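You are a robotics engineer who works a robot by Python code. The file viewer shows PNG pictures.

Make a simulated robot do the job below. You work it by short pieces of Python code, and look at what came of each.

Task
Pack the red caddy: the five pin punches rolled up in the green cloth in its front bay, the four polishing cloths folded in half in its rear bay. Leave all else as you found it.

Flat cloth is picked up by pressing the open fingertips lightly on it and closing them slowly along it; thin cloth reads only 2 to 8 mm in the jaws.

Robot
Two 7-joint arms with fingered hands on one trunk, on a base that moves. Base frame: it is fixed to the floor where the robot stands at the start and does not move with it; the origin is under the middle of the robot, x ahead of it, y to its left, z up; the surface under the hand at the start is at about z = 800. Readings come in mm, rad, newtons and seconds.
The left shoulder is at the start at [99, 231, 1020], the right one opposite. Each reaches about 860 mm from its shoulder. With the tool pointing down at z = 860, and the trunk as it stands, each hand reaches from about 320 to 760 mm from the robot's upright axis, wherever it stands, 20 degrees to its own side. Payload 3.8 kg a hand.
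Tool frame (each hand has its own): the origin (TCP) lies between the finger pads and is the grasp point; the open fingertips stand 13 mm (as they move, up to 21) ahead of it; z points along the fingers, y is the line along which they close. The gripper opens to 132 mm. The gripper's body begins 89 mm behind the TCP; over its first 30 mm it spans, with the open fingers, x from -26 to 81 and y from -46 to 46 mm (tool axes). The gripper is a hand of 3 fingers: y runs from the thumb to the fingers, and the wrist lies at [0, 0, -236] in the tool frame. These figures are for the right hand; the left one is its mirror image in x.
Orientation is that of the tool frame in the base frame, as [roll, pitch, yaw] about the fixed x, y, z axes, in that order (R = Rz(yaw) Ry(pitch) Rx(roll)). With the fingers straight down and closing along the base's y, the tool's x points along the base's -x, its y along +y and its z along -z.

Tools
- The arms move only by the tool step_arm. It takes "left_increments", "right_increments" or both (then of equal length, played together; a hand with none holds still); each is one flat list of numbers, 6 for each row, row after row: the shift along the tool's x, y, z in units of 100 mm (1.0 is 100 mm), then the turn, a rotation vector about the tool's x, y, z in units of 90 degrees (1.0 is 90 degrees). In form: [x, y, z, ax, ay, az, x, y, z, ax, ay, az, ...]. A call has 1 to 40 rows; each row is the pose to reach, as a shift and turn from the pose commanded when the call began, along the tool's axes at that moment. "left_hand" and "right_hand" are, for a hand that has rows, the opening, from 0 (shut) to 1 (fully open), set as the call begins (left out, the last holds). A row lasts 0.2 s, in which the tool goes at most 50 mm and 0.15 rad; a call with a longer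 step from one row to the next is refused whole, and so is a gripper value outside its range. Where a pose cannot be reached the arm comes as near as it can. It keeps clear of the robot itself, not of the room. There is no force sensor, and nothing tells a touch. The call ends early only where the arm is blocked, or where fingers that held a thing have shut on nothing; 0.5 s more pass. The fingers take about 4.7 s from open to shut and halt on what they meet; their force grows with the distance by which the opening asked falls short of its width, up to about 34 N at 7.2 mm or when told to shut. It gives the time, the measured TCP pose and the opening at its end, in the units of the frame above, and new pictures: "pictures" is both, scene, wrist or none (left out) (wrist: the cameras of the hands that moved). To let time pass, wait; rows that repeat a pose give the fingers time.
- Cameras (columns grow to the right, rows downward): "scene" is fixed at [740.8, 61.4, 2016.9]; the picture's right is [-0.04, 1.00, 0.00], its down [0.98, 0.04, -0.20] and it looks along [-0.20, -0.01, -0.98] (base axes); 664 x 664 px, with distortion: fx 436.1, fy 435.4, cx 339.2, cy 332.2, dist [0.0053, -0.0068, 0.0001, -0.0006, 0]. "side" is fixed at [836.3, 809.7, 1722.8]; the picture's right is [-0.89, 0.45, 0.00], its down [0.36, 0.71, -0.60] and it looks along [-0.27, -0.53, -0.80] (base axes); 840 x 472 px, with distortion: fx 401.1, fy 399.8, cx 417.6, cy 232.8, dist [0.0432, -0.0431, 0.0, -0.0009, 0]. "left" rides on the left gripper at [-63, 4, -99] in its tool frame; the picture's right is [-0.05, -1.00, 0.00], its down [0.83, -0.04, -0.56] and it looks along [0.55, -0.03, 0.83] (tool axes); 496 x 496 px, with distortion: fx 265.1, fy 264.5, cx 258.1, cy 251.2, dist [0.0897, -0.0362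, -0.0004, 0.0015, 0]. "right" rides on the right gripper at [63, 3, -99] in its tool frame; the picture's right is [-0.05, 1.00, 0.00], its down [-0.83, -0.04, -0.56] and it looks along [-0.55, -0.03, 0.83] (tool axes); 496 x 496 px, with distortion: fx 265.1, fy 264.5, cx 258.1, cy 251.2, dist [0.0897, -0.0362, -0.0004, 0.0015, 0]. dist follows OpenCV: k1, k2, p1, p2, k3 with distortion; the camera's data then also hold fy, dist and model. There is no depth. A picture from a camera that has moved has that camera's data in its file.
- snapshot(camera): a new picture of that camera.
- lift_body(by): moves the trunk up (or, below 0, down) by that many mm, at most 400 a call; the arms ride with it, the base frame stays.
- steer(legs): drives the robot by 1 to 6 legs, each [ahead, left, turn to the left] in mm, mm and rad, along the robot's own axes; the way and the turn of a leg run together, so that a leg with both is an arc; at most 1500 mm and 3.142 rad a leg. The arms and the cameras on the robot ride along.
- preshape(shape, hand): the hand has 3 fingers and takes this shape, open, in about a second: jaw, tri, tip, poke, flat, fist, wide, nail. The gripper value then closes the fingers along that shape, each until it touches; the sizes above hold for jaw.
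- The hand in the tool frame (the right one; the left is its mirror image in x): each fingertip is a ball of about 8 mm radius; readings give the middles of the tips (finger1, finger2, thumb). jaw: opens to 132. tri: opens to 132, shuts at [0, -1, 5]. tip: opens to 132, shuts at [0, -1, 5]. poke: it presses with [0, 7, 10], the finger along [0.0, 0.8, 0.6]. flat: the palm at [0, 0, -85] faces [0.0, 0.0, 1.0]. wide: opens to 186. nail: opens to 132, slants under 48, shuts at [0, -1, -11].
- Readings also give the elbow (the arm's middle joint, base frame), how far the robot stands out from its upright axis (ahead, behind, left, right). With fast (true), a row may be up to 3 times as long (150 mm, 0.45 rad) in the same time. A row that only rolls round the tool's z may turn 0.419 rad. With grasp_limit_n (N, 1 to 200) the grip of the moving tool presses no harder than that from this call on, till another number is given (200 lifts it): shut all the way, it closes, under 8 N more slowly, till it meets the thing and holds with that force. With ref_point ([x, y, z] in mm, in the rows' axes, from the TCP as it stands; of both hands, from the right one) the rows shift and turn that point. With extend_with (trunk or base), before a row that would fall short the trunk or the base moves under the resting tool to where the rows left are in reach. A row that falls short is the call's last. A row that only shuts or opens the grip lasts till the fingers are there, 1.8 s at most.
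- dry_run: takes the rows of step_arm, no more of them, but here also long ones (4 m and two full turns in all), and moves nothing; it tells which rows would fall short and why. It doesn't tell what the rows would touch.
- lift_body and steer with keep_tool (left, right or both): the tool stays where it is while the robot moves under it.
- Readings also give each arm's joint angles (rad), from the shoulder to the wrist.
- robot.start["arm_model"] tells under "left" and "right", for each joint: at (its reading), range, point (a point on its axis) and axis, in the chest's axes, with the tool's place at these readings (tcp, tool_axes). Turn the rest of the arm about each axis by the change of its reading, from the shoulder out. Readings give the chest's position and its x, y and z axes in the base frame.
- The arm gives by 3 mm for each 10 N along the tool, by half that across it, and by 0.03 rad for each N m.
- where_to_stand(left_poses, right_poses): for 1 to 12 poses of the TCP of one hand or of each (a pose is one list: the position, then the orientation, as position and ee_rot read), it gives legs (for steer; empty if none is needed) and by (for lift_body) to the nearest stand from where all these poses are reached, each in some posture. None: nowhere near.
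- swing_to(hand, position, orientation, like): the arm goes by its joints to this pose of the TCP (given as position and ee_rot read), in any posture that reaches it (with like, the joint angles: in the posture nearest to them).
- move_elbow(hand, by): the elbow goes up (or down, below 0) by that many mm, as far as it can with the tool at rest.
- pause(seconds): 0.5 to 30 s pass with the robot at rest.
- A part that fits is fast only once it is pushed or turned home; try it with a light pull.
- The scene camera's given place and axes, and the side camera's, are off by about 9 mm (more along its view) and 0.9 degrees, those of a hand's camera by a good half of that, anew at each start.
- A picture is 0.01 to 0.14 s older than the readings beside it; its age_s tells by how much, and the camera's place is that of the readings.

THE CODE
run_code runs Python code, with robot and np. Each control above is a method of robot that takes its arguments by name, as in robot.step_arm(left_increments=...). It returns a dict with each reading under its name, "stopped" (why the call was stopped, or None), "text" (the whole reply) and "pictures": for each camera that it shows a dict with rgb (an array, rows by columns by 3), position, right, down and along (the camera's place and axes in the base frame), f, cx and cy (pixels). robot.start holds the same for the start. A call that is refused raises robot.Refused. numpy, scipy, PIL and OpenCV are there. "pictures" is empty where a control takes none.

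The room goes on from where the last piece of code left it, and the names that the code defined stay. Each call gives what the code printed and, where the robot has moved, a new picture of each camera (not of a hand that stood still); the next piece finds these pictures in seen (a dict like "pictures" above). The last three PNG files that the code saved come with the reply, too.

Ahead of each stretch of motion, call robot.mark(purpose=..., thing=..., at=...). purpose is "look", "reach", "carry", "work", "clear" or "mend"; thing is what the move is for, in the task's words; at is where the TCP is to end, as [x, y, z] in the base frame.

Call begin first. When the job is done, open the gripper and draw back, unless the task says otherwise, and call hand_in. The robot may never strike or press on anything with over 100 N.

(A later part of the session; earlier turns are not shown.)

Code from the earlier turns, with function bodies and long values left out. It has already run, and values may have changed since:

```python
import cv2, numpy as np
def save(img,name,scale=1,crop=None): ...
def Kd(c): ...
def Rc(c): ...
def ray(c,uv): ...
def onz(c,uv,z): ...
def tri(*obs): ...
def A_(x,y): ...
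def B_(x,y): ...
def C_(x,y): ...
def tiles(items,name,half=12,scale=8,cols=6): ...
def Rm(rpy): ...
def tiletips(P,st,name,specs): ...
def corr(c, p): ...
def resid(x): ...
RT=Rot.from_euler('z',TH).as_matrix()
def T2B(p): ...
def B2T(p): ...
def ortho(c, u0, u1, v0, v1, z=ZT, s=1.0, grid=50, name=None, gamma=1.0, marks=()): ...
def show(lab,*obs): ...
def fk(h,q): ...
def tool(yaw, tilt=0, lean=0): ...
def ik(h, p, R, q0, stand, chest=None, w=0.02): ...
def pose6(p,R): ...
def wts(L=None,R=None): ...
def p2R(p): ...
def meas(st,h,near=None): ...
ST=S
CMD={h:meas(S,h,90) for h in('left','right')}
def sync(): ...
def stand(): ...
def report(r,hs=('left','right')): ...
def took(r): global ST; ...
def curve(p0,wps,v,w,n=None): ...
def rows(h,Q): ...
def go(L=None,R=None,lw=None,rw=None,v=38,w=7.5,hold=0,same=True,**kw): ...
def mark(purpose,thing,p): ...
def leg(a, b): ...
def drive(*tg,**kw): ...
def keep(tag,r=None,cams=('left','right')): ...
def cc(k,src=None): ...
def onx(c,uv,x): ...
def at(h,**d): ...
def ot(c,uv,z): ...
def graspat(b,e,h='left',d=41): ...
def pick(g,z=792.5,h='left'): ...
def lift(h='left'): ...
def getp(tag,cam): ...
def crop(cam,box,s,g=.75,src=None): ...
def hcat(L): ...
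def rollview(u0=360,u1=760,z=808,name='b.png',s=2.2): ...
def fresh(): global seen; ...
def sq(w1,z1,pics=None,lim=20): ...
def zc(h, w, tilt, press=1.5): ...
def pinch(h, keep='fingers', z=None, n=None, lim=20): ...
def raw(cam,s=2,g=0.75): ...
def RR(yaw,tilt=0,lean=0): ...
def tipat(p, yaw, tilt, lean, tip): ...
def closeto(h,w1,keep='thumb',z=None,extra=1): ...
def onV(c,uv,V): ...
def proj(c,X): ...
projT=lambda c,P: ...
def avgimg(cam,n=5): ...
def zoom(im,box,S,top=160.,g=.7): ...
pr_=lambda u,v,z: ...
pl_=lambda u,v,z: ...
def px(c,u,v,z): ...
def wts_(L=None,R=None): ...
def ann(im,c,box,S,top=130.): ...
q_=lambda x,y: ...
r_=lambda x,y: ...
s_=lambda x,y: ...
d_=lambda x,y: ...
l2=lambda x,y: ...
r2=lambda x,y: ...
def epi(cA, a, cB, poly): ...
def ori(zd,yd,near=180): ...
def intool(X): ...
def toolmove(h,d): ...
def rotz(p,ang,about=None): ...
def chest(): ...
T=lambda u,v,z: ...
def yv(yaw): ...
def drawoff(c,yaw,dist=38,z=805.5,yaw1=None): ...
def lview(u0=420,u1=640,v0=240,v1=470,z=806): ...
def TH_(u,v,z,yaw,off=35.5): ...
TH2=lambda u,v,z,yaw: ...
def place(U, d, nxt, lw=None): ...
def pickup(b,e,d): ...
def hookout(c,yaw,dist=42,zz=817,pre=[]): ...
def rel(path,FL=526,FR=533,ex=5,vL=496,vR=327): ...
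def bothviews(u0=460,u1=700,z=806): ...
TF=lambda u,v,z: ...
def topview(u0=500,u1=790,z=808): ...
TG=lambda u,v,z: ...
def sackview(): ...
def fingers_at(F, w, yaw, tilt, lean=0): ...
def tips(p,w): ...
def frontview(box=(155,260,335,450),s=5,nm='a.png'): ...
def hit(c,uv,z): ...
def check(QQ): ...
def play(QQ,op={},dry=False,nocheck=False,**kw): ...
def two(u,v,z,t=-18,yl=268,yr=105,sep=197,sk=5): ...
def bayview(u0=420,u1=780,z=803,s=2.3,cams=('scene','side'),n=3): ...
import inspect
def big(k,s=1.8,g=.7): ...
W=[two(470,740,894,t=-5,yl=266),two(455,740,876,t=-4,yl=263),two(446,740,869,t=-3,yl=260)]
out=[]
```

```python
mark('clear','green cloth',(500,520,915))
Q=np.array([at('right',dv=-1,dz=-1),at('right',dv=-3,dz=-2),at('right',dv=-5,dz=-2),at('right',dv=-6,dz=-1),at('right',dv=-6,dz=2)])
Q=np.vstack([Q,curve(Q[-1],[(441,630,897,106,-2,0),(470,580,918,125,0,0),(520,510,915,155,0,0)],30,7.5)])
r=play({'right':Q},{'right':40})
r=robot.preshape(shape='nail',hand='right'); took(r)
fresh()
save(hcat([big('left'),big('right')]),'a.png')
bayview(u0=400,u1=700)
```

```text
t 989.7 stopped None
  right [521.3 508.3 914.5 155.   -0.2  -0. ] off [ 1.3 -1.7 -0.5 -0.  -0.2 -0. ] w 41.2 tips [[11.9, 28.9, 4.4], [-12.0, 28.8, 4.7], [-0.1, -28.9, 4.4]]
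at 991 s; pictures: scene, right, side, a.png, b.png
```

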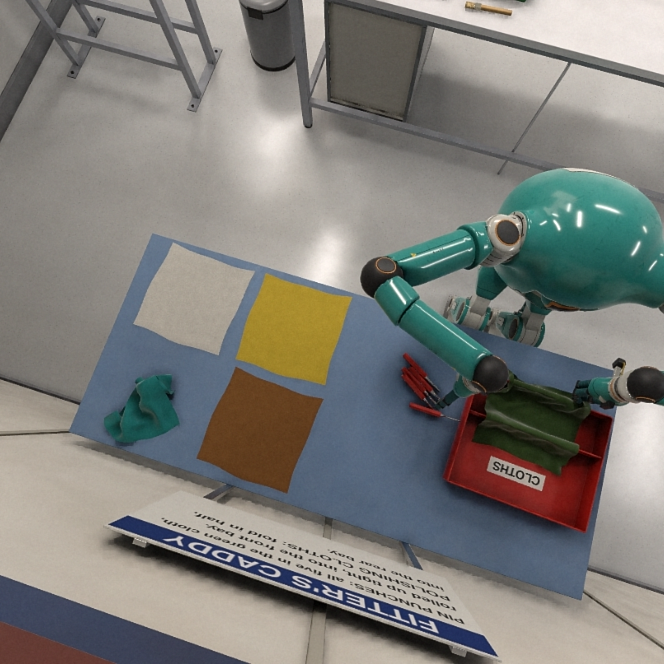

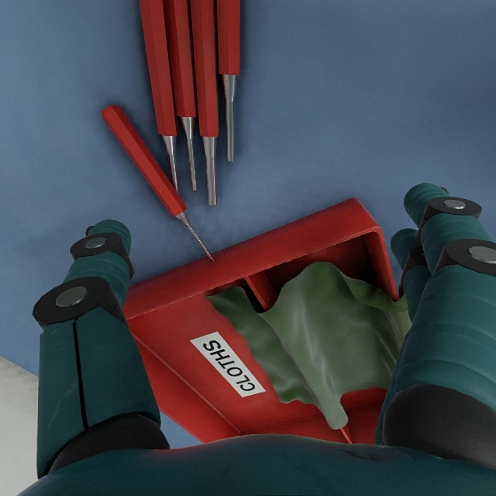

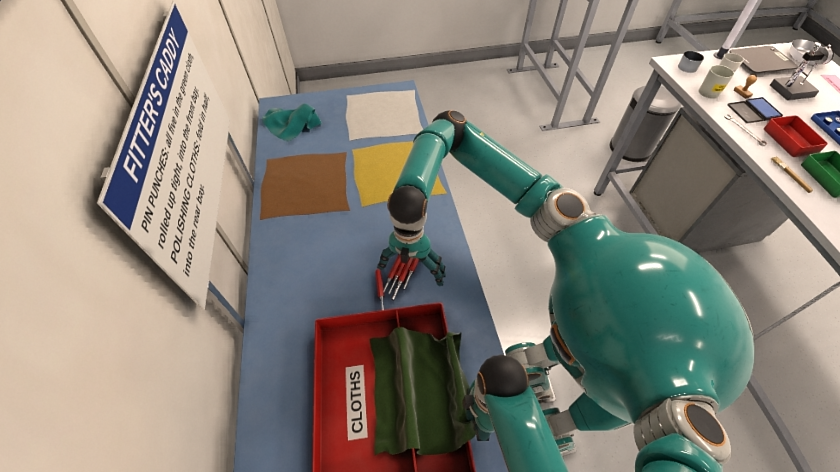

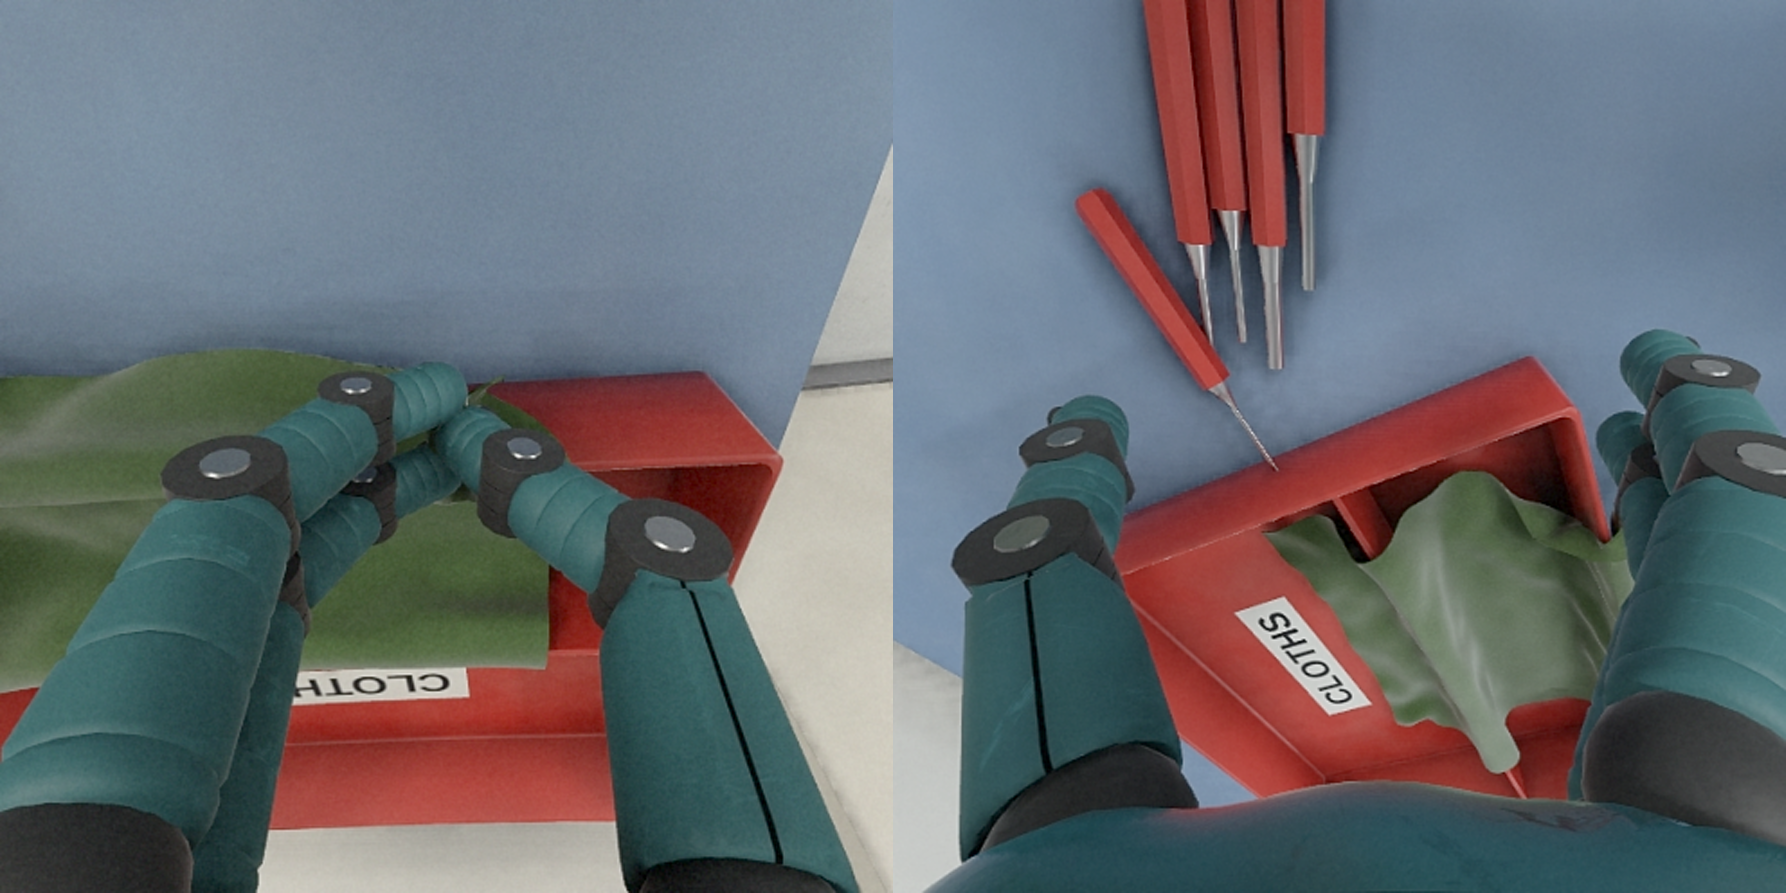

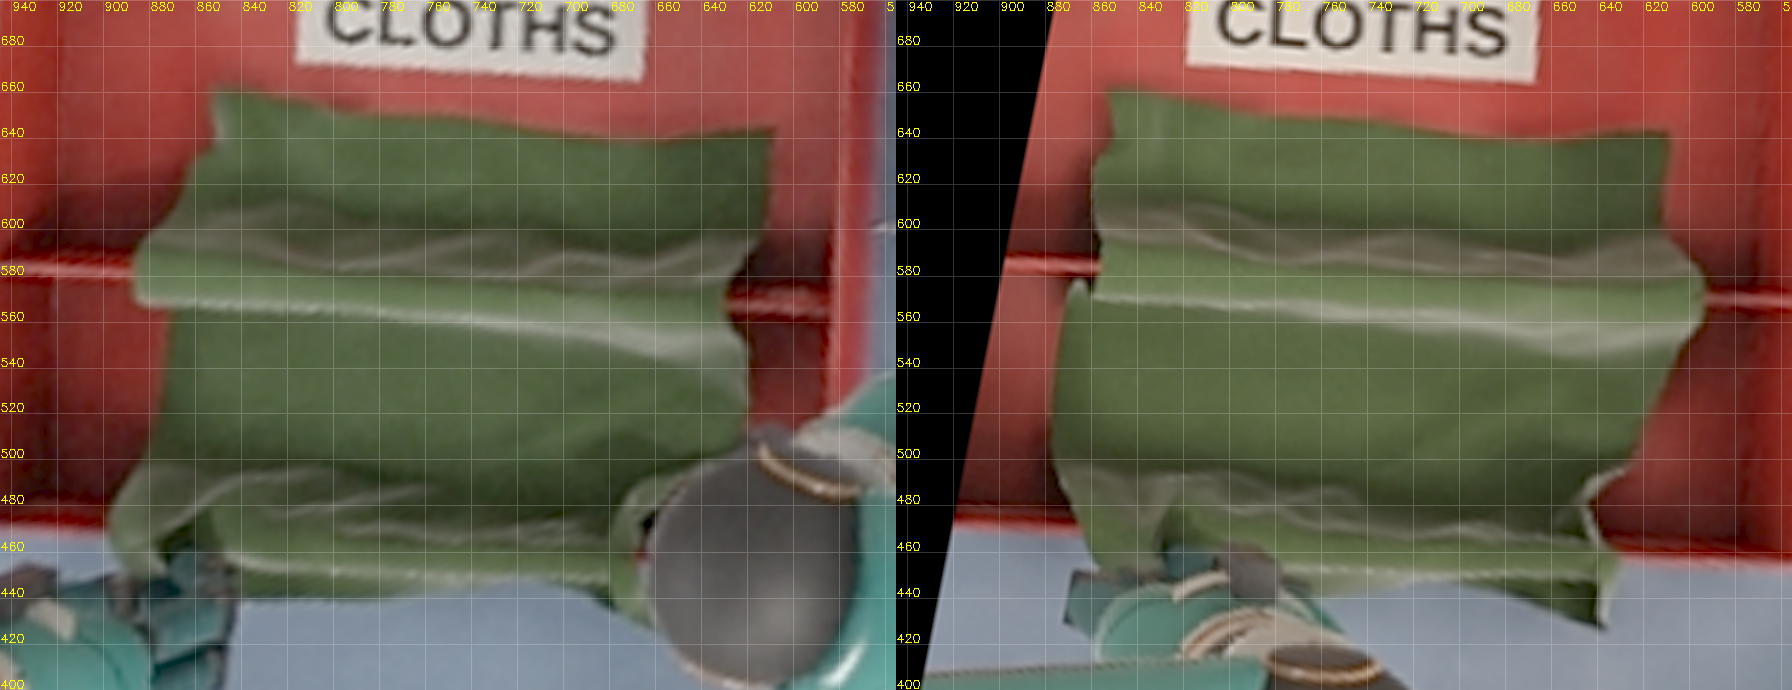

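```python
def rview(u0=440,u1=630,v0=350,v1=580,z=806,marks=()):
    fresh()
    save(hcat([crop('right',(40,0,460,400),2.1,g=.7),ortho(cc('right'),u0,u1,v0,v1,z=z,s=4,grid=10,gamma=.7,marks=[CMD['right'][:2],*marks])]),'a.png')
rview(z=809)
print(ST['right_width'],ST['right_fingertips'])
```

```text
123.7 [[11.8, 72.9, 4.3], [-12.3, 72.1, 5.7], [-0.2, -72.0, 4.8]]
at 991 s; pictures: a.png
```

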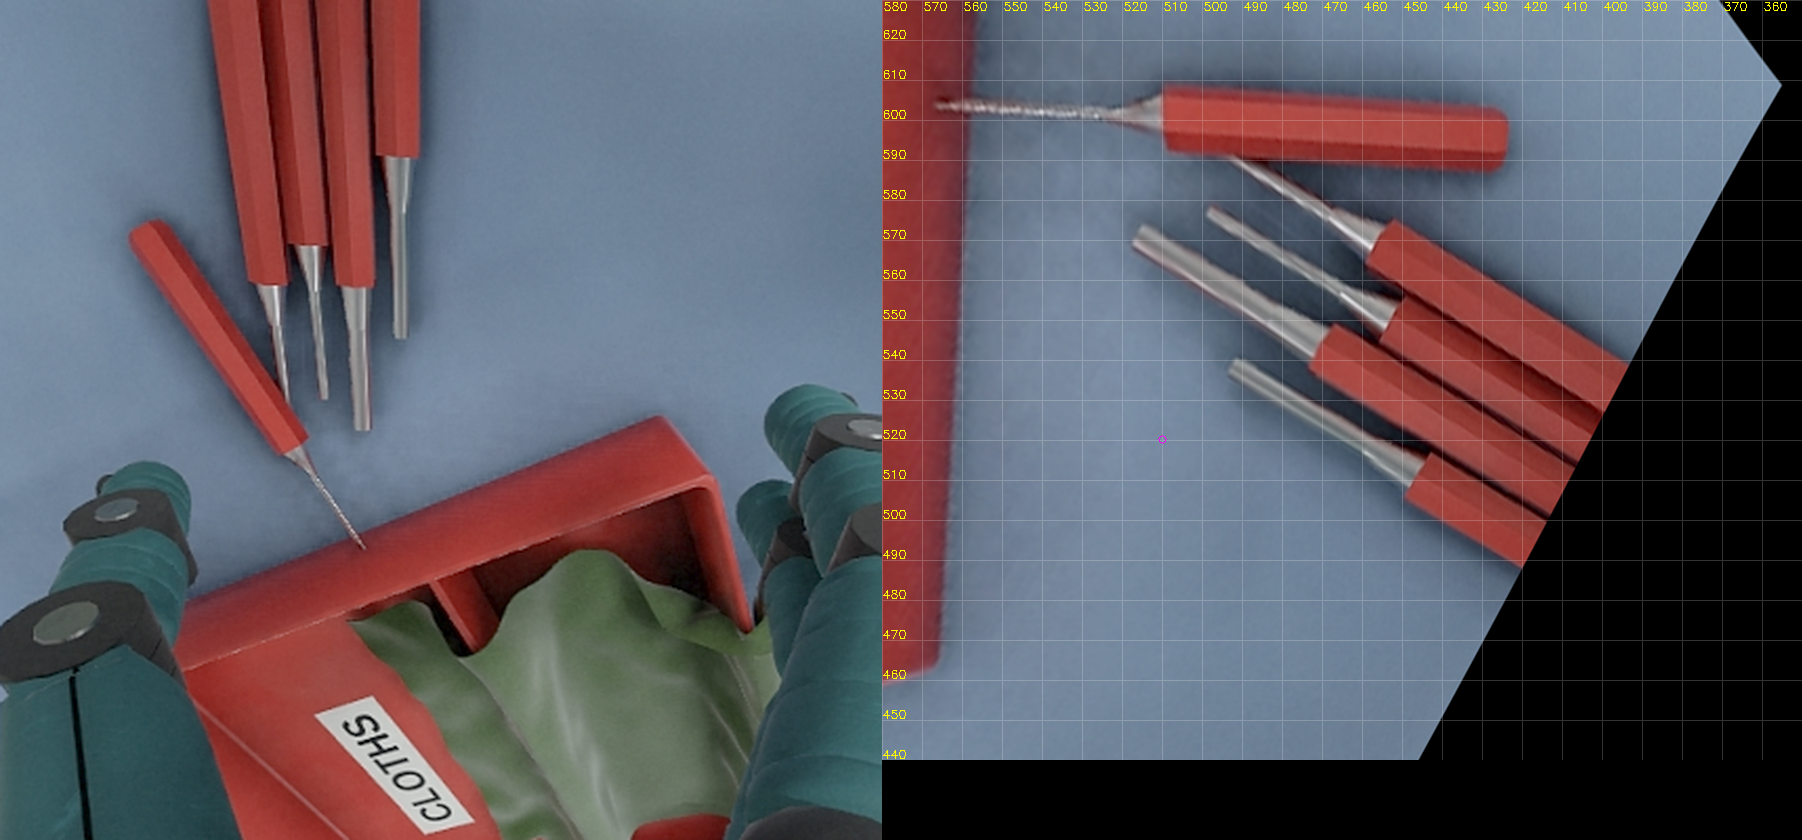

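```python
def hookR(c,yaw,dist=28,zz=817,pre=None,rw=None):
    y=yv(yaw); c=np.array(c,float); e=c+y*dist
    g=e+y*(14.5-1.5)
    mark('reach','pin punches',(*g,828))
    if pre is not None: go(R=pre+[TH2(*c,830,yaw)],rw=rw,v=26,quiet=False)
    go(R=[TH2(*c,zz,yaw),TH2(*(c+y*5),814.8,yaw),TH2(*e,814.5,yaw),TH2(*(e-y*5),829,yaw)],v=9,quiet=True)
    return go(R=[(*g,829,yaw)],rw=25,v=7)
c=(502,416); yaw=150.8
mark('reach','pin punches',TH2(*c,830,yaw))
Q=curve(CMD['right'],[(480,455,880,152),TH2(*c,832,yaw)],26,7.5,n=15)
r=play({'right':Q},{'right':76})
print(r['right_fingertips'])
```

```text
t 994.1 stopped None
  right [462.1 437.3 830.9 151.1  -0.    0.1] off [ 0.8 -1.5 -1.1  0.3 -0.   0.1] w 75.6 tips [[12.0, 45.4, 4.7], [-12.0, 44.5, 4.8], [0.3, -46.6, 4.8]]
[[12.0, 45.4, 4.7], [-12.0, 44.5, 4.8], [0.3, -46.6, 4.8]]
at 994 s; pictures: scene, right, side
```

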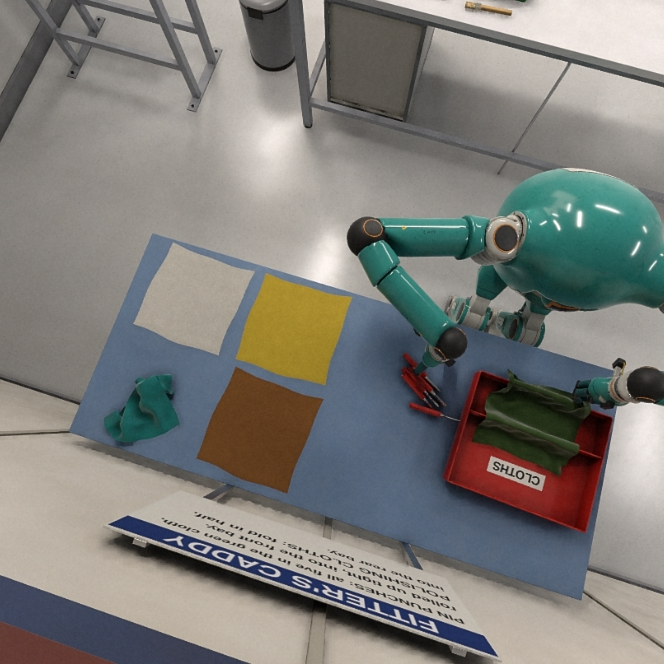

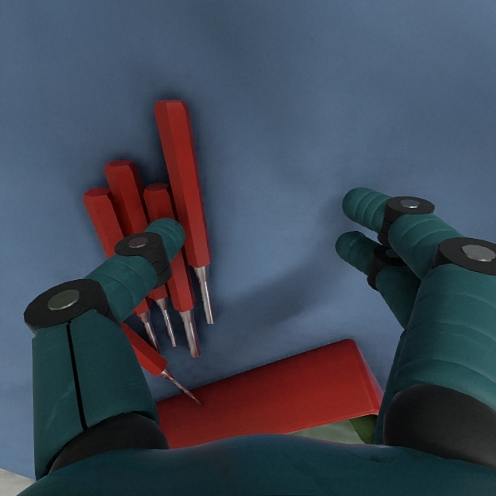

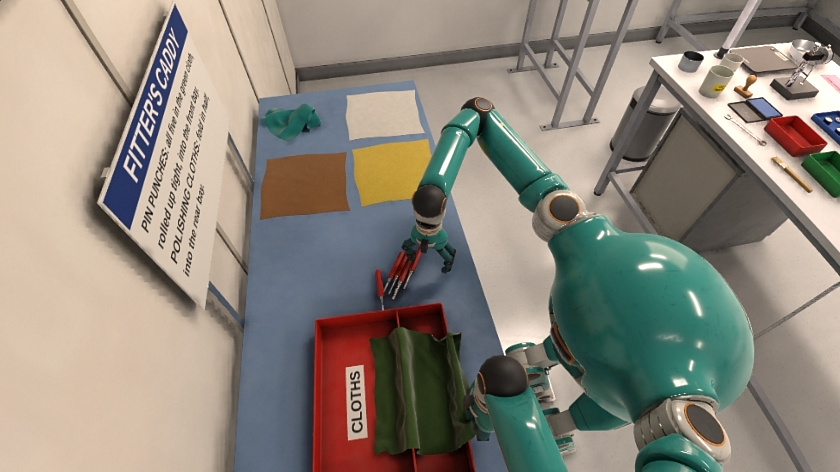

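```python
m=meas(ST,'right'); f,t=tips(m,77); print(m,t)
rview(420,610,350,580,z=810,marks=[t[:2]])
```

```text
[462.07886649 437.25563592 830.9        151.06171095  -0.02573035   0.11671427] [502.77475291 414.76400033 826.87245037]
at 994 s; pictures: a.png
```

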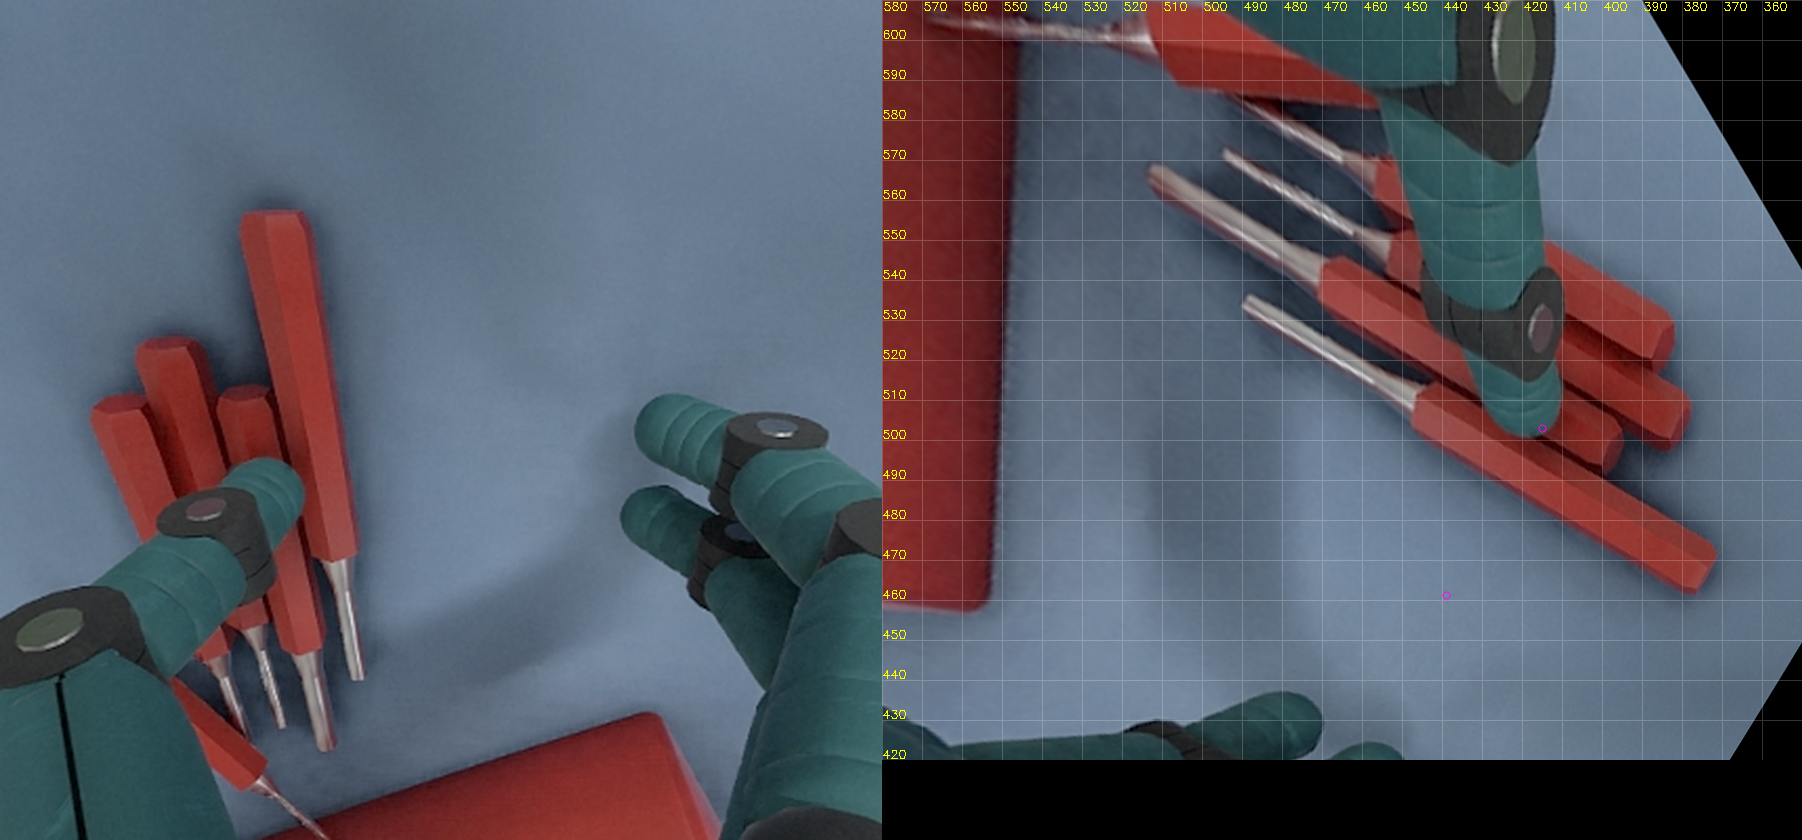

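```python
r=hookR((499.8,417),150.8)
rview(420,610,350,580,z=806)
```

```text
t 998.3 stopped None
  right [465.5 435.2 828.5 150.7   0.    0.1] off [ 1.5 -1.8 -0.5 -0.1  0.   0.1] w 22.6 tips [[11.7, 17.7, -10.9], [-11.9, 18.1, -10.8], [0.2, -20.3, -13.1]]
at 998 s; pictures: scene, right, side, a.png
```

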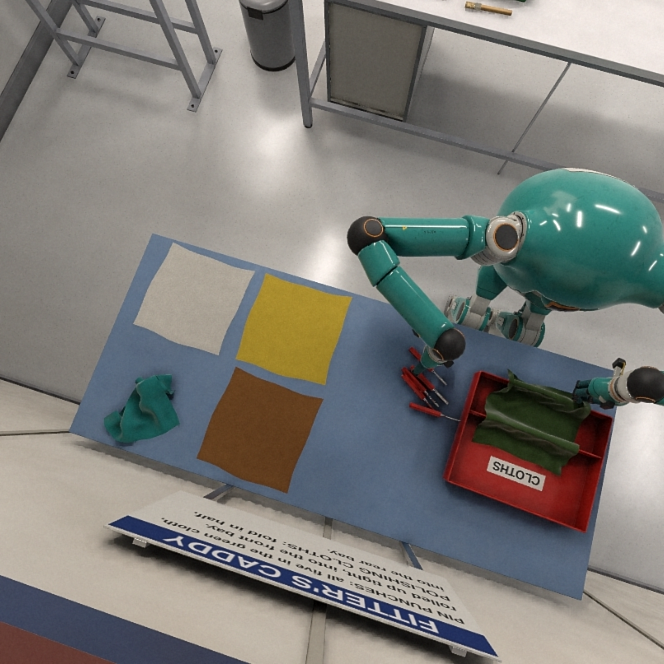

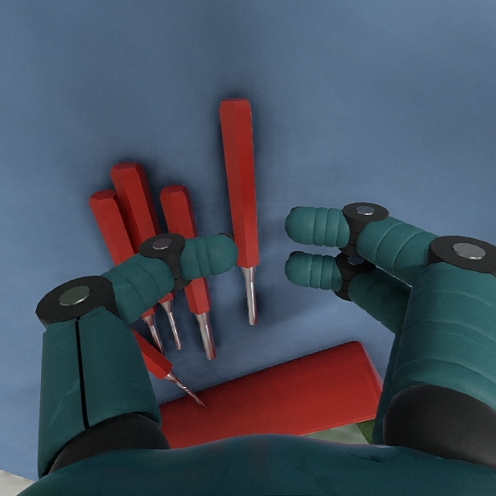

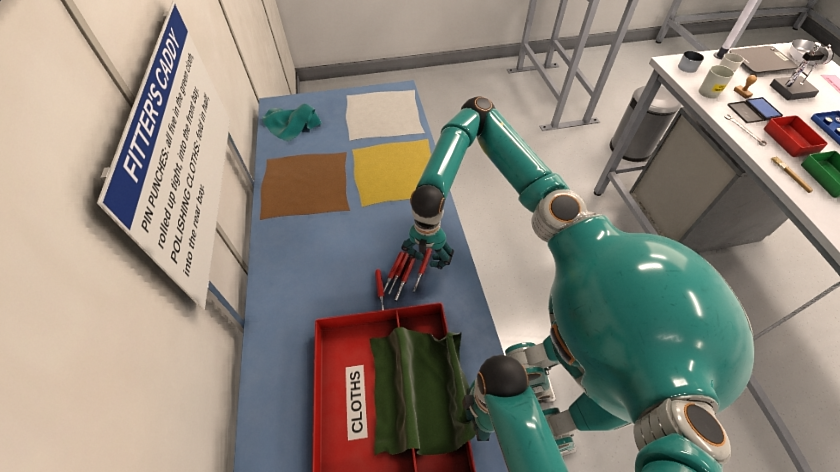

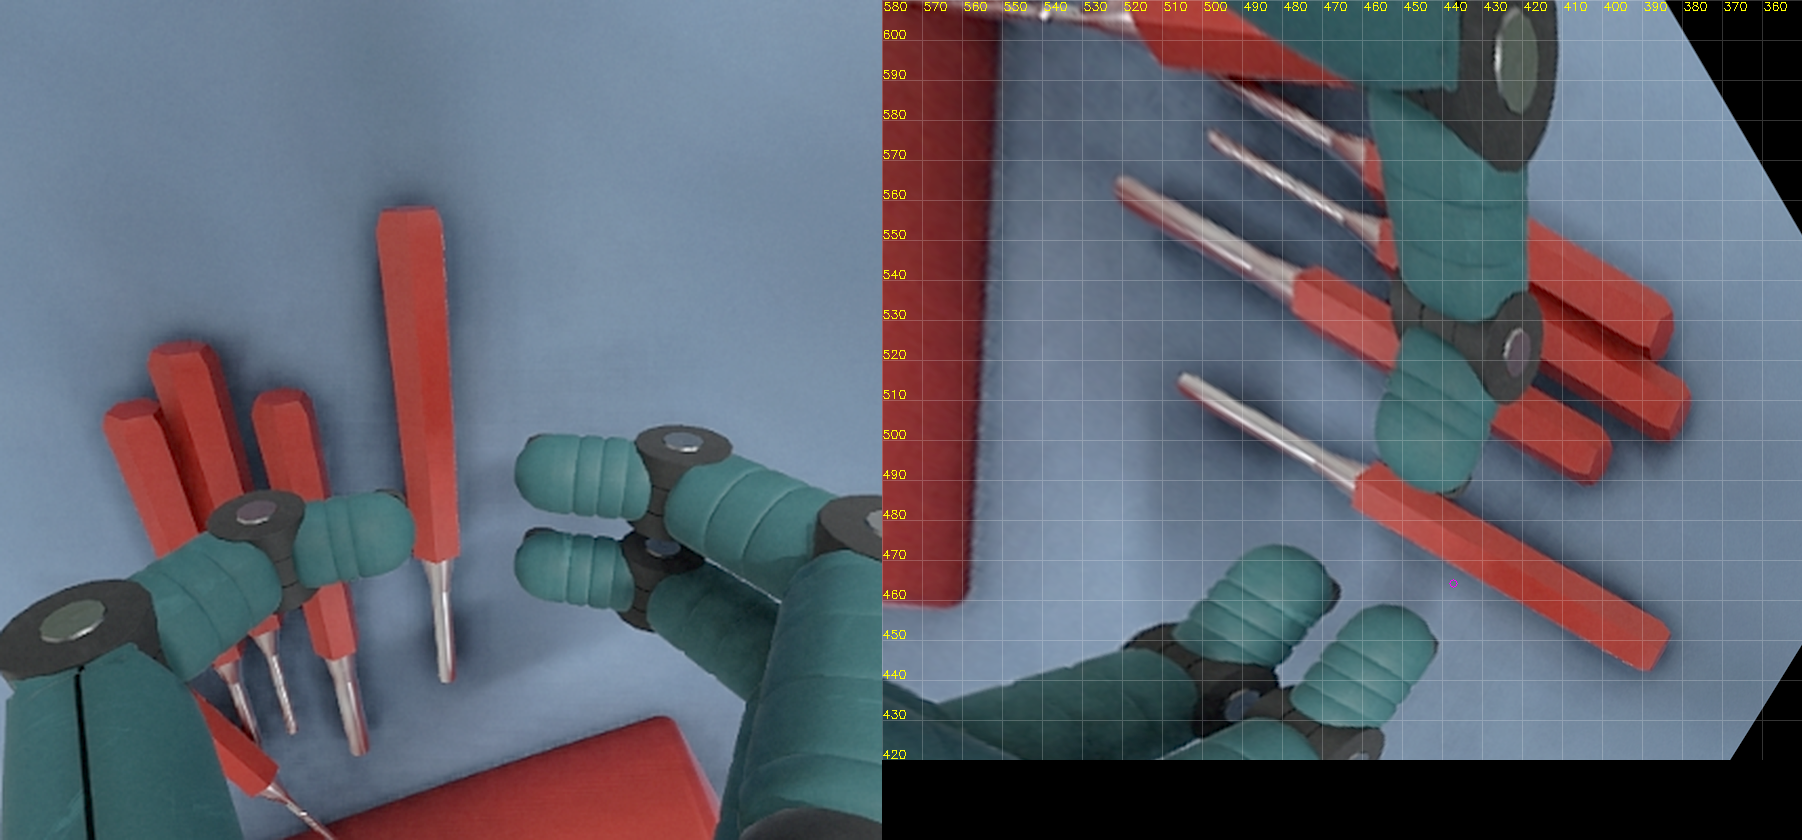

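```python
def pickR(b,e,d,z=794):
    g=graspat(np.array(b,float),np.array(e,float),'right',d); print(np.round(g,1))
    mark('reach','pin punches',(g[0],g[1],795))
    r=pick(g,z=z,h='right')
    r=play({'right':np.array([at('right',dz=z) for z in [1,3,7,14,22]])})
    return r
r=pickR((447,386),(489,459),28)
rview(420,610,350,580,z=806)
```

```text
[462.3 409.5 150.1]
t 1000.0 stopped None
  right [463.1 407.7 796.2 150.3  -0.1   0.1] off [ 0.8 -1.8  2.2  0.2 -0.1  0.1] w 25.4 tips [[12.0, 19.9, -10.9], [-12.1, 19.6, -11.5], [-0.5, -21.2, -12.3]]
t 1001.4 stopped None
  right [463.2 408.2 795.9 150.3   0.    0.1] off [ 0.9 -1.4  1.2  0.2  0.   0.1] w 12.7 tips [[11.5, 13.2, -11.8], [-12.1, 12.8, -11.2], [0.5, -16.0, -12.8]]
t 1003.0 stopped None
  right [463.4 408.3 815.5 150.3   0.1   0. ] off [ 1.2 -1.2 -1.2  0.2  0.1  0. ] w 8.1 tips [[11.4, 10.8, -11.0], [-12.2, 10.6, -11.1], [0.0, -13.9, -12.5]]
at 1003 s; pictures: scene, right, side, a.png
```

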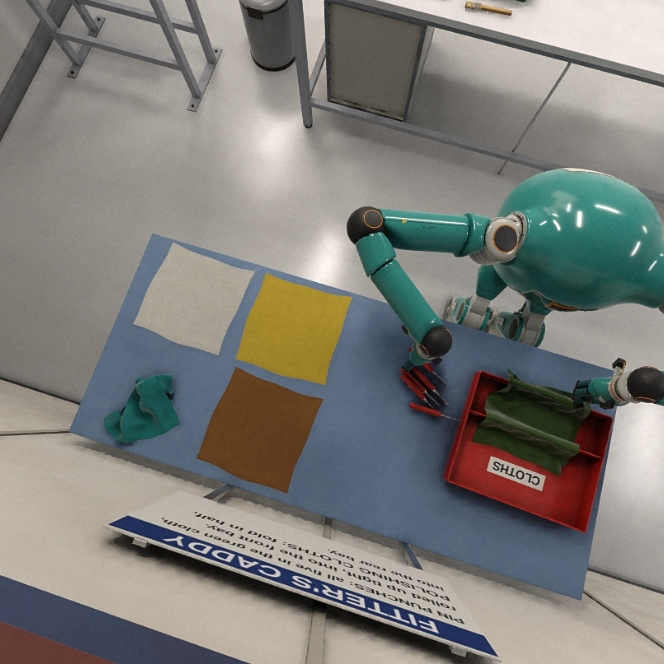

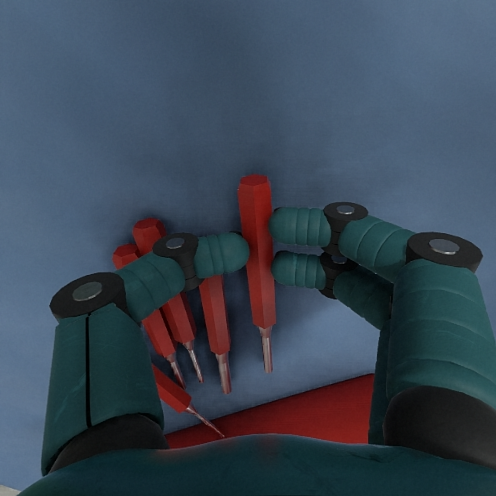

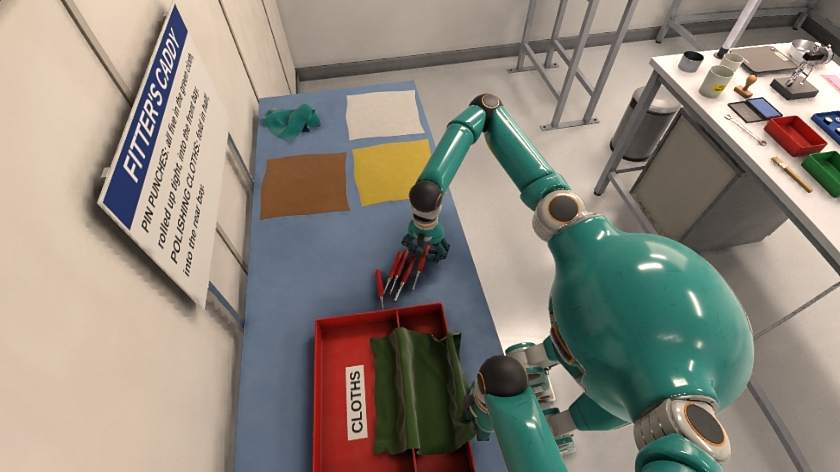

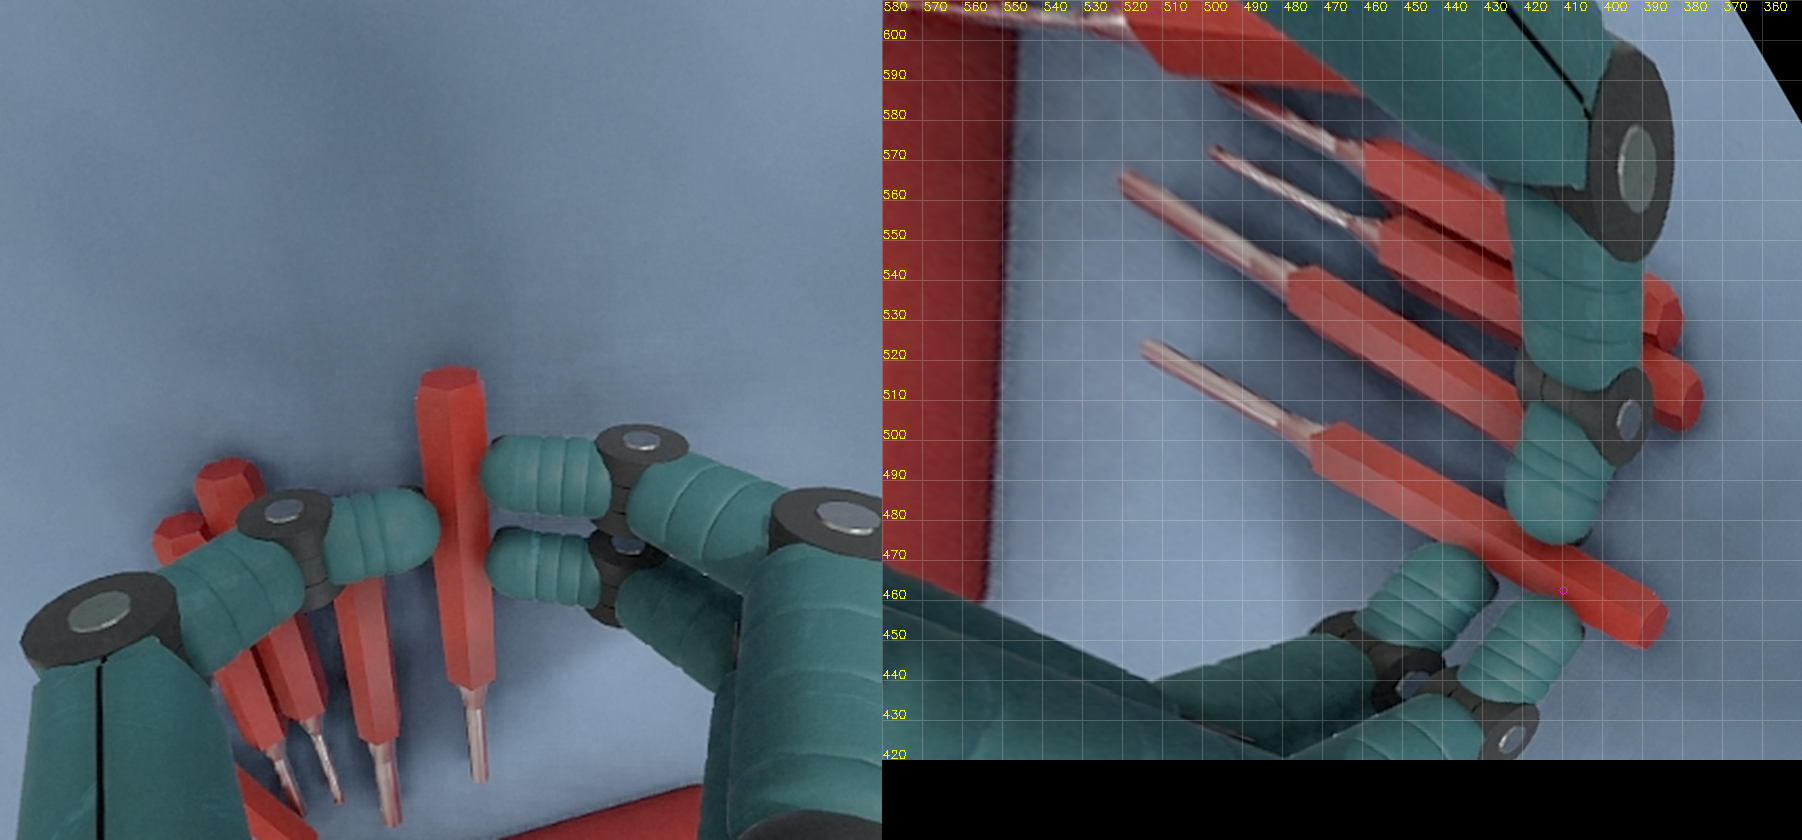

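```python
out=[]
for k in('scene','side'):
    c=dict(cc(k)); c['rgb']=avgimg(k,4).astype(np.uint8); out.append(ortho(c,420,610,350,580,z=805,s=4,grid=10,gamma=.7))
save(hcat(out),'b.png')
save(crop('right',(180,160,340,400),4,g=.7),'c.png')
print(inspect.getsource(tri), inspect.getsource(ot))
```

```text
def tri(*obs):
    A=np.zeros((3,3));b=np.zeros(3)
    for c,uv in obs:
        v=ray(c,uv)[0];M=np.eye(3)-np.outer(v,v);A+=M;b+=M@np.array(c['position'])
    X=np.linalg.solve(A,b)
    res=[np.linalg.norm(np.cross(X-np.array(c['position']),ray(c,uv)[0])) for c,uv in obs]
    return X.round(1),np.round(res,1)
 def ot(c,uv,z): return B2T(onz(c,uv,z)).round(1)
at 1003 s; pictures: b.png, c.png
```

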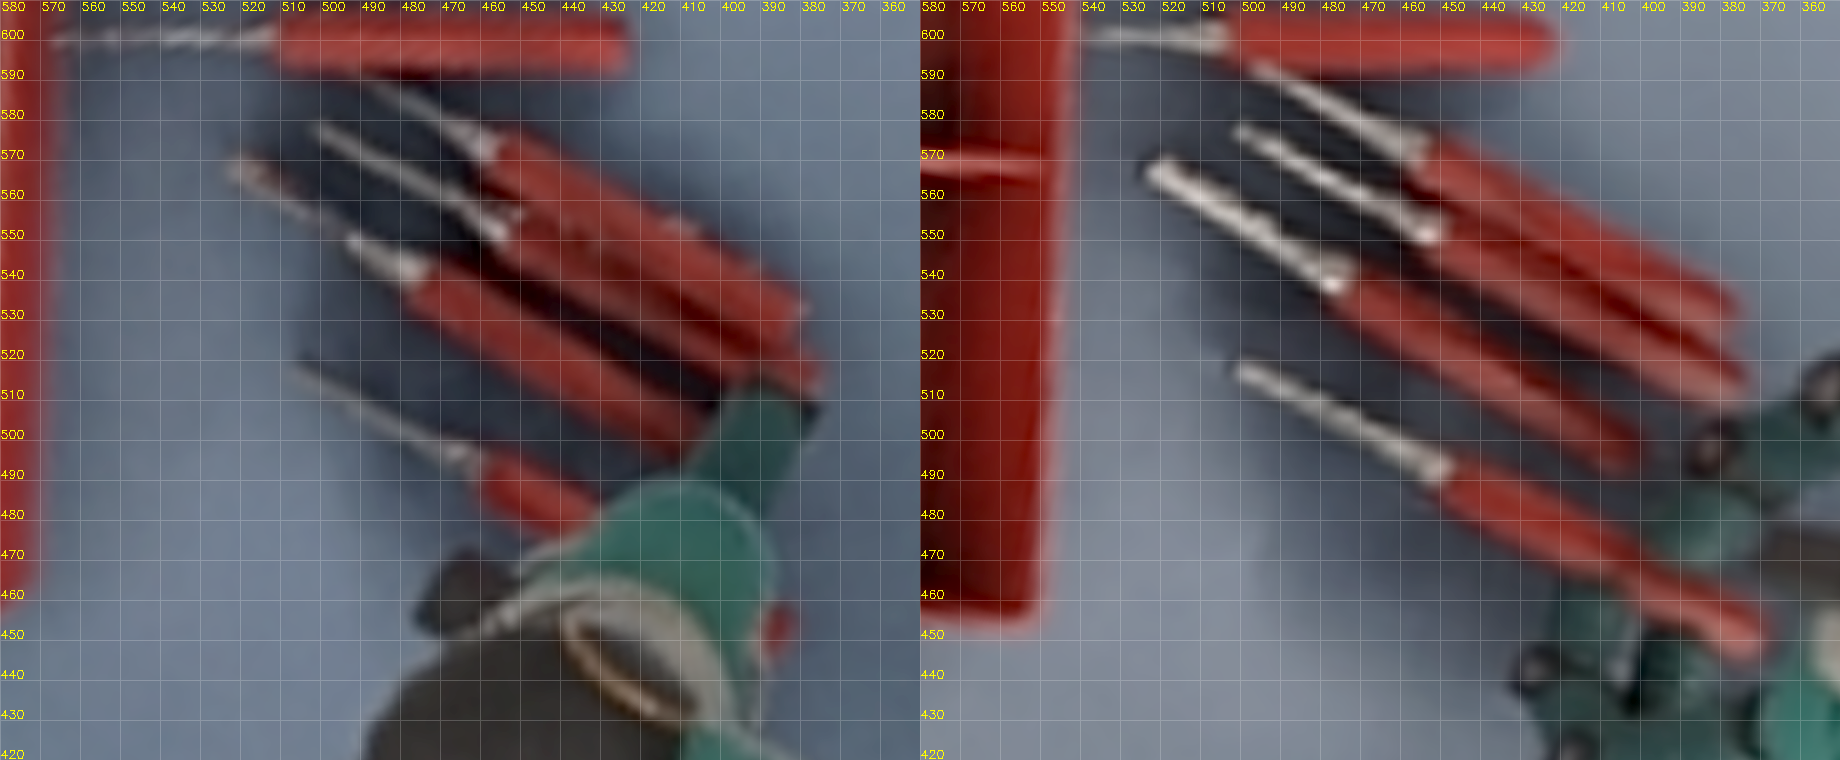

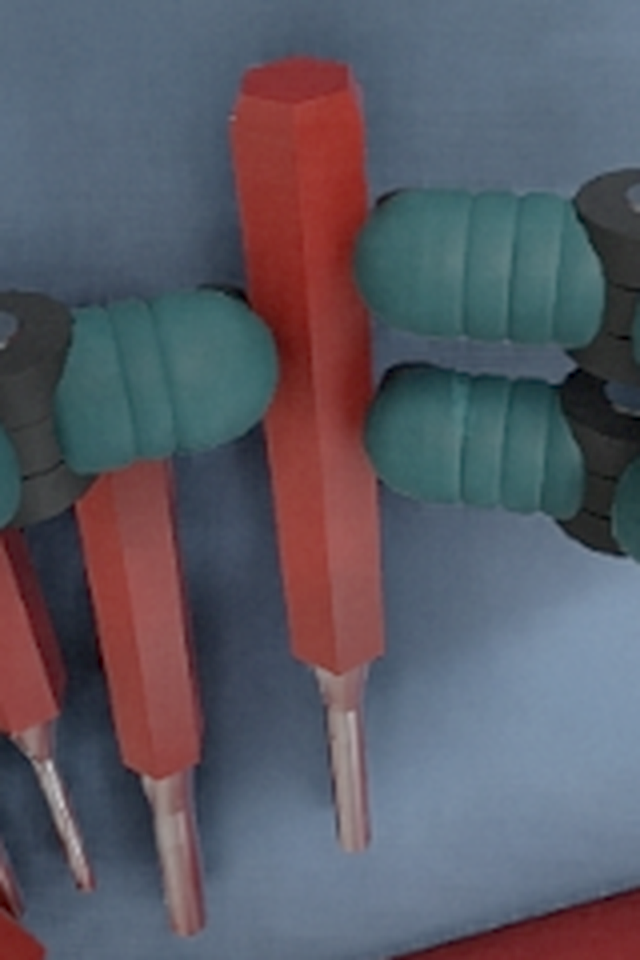

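```python
c=cc('right'); m=meas(ST,'right'); R=RR(*m[3:]); 
def intool(uv,x):
    o=R.T@(B2T(np.array(c['position']))-m[:3]); d=R.T@(RT.T@ray(c,uv)[0]); t=(x-o[0])/d[0]; return (o+t*d).round(1)
for nm,uv,x in [('th j1',(175,243),11),('th j1 out',(152,250),11),('th j2',(87,290),13),('th j2 out',(52,303),13),('f j1',(346,210),22),('f j1 out',(368,214),22),('f j2',(440,247),24),('f j2 out',(480,255),24),('thtip',(232,250),0),('ftip',(287,224),12)]:
    print(nm,intool(uv,x))
```

```text
th j1 [ 11.  -31.4 -21.1]
th j1 out [ 11.  -38.5 -25.3]
th j2 [ 13.  -48.4 -48. ]
th j2 out [ 13.  -55.  -52.6]
f j1 [ 22.   29.9 -22.7]
f j1 out [ 22.   35.8 -26.5]
f j2 [ 24.   44.3 -50.1]
f j2 out [ 24.   50.7 -53.9]
thtip [  0.  -12.1 -10.7]
ftip [ 12.   11.2 -11.9]
at 1003 s; pictures: none, as the robot has not moved
```

```python
mark('carry','pin punches',(516,720,830))
p=CMD['right']
r=go(R=[(p[0]+4,p[1]+4,850,153),(485,470,884,162),(510,600,888,174),(517,700,874,177),(517,720,858,177)],v=28)
assert r['right_width']>3
def tview(z=853,z2=806):
    fresh()
    save(hcat([crop('right',(0,60,496,460),1.9,g=.7),ortho(cc('right'),440,610,640,860,z=z,s=4.2,grid=10,gamma=.7,marks=[CMD['right'][:2]])]),'a.png')
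tview()
```

```text
t 1006.4 stopped None
  right [517.9 718.9 857.1 177.1   0.2   0.3] off [ 0.9 -1.1 -0.9  0.1  0.2  0.3] w 7.1 tips [[11.4, 10.8, -11.0], [-12.4, 10.9, -9.8], [0.0, -13.9, -12.5]]
at 1006 s; pictures: scene, right, side, a.png
```

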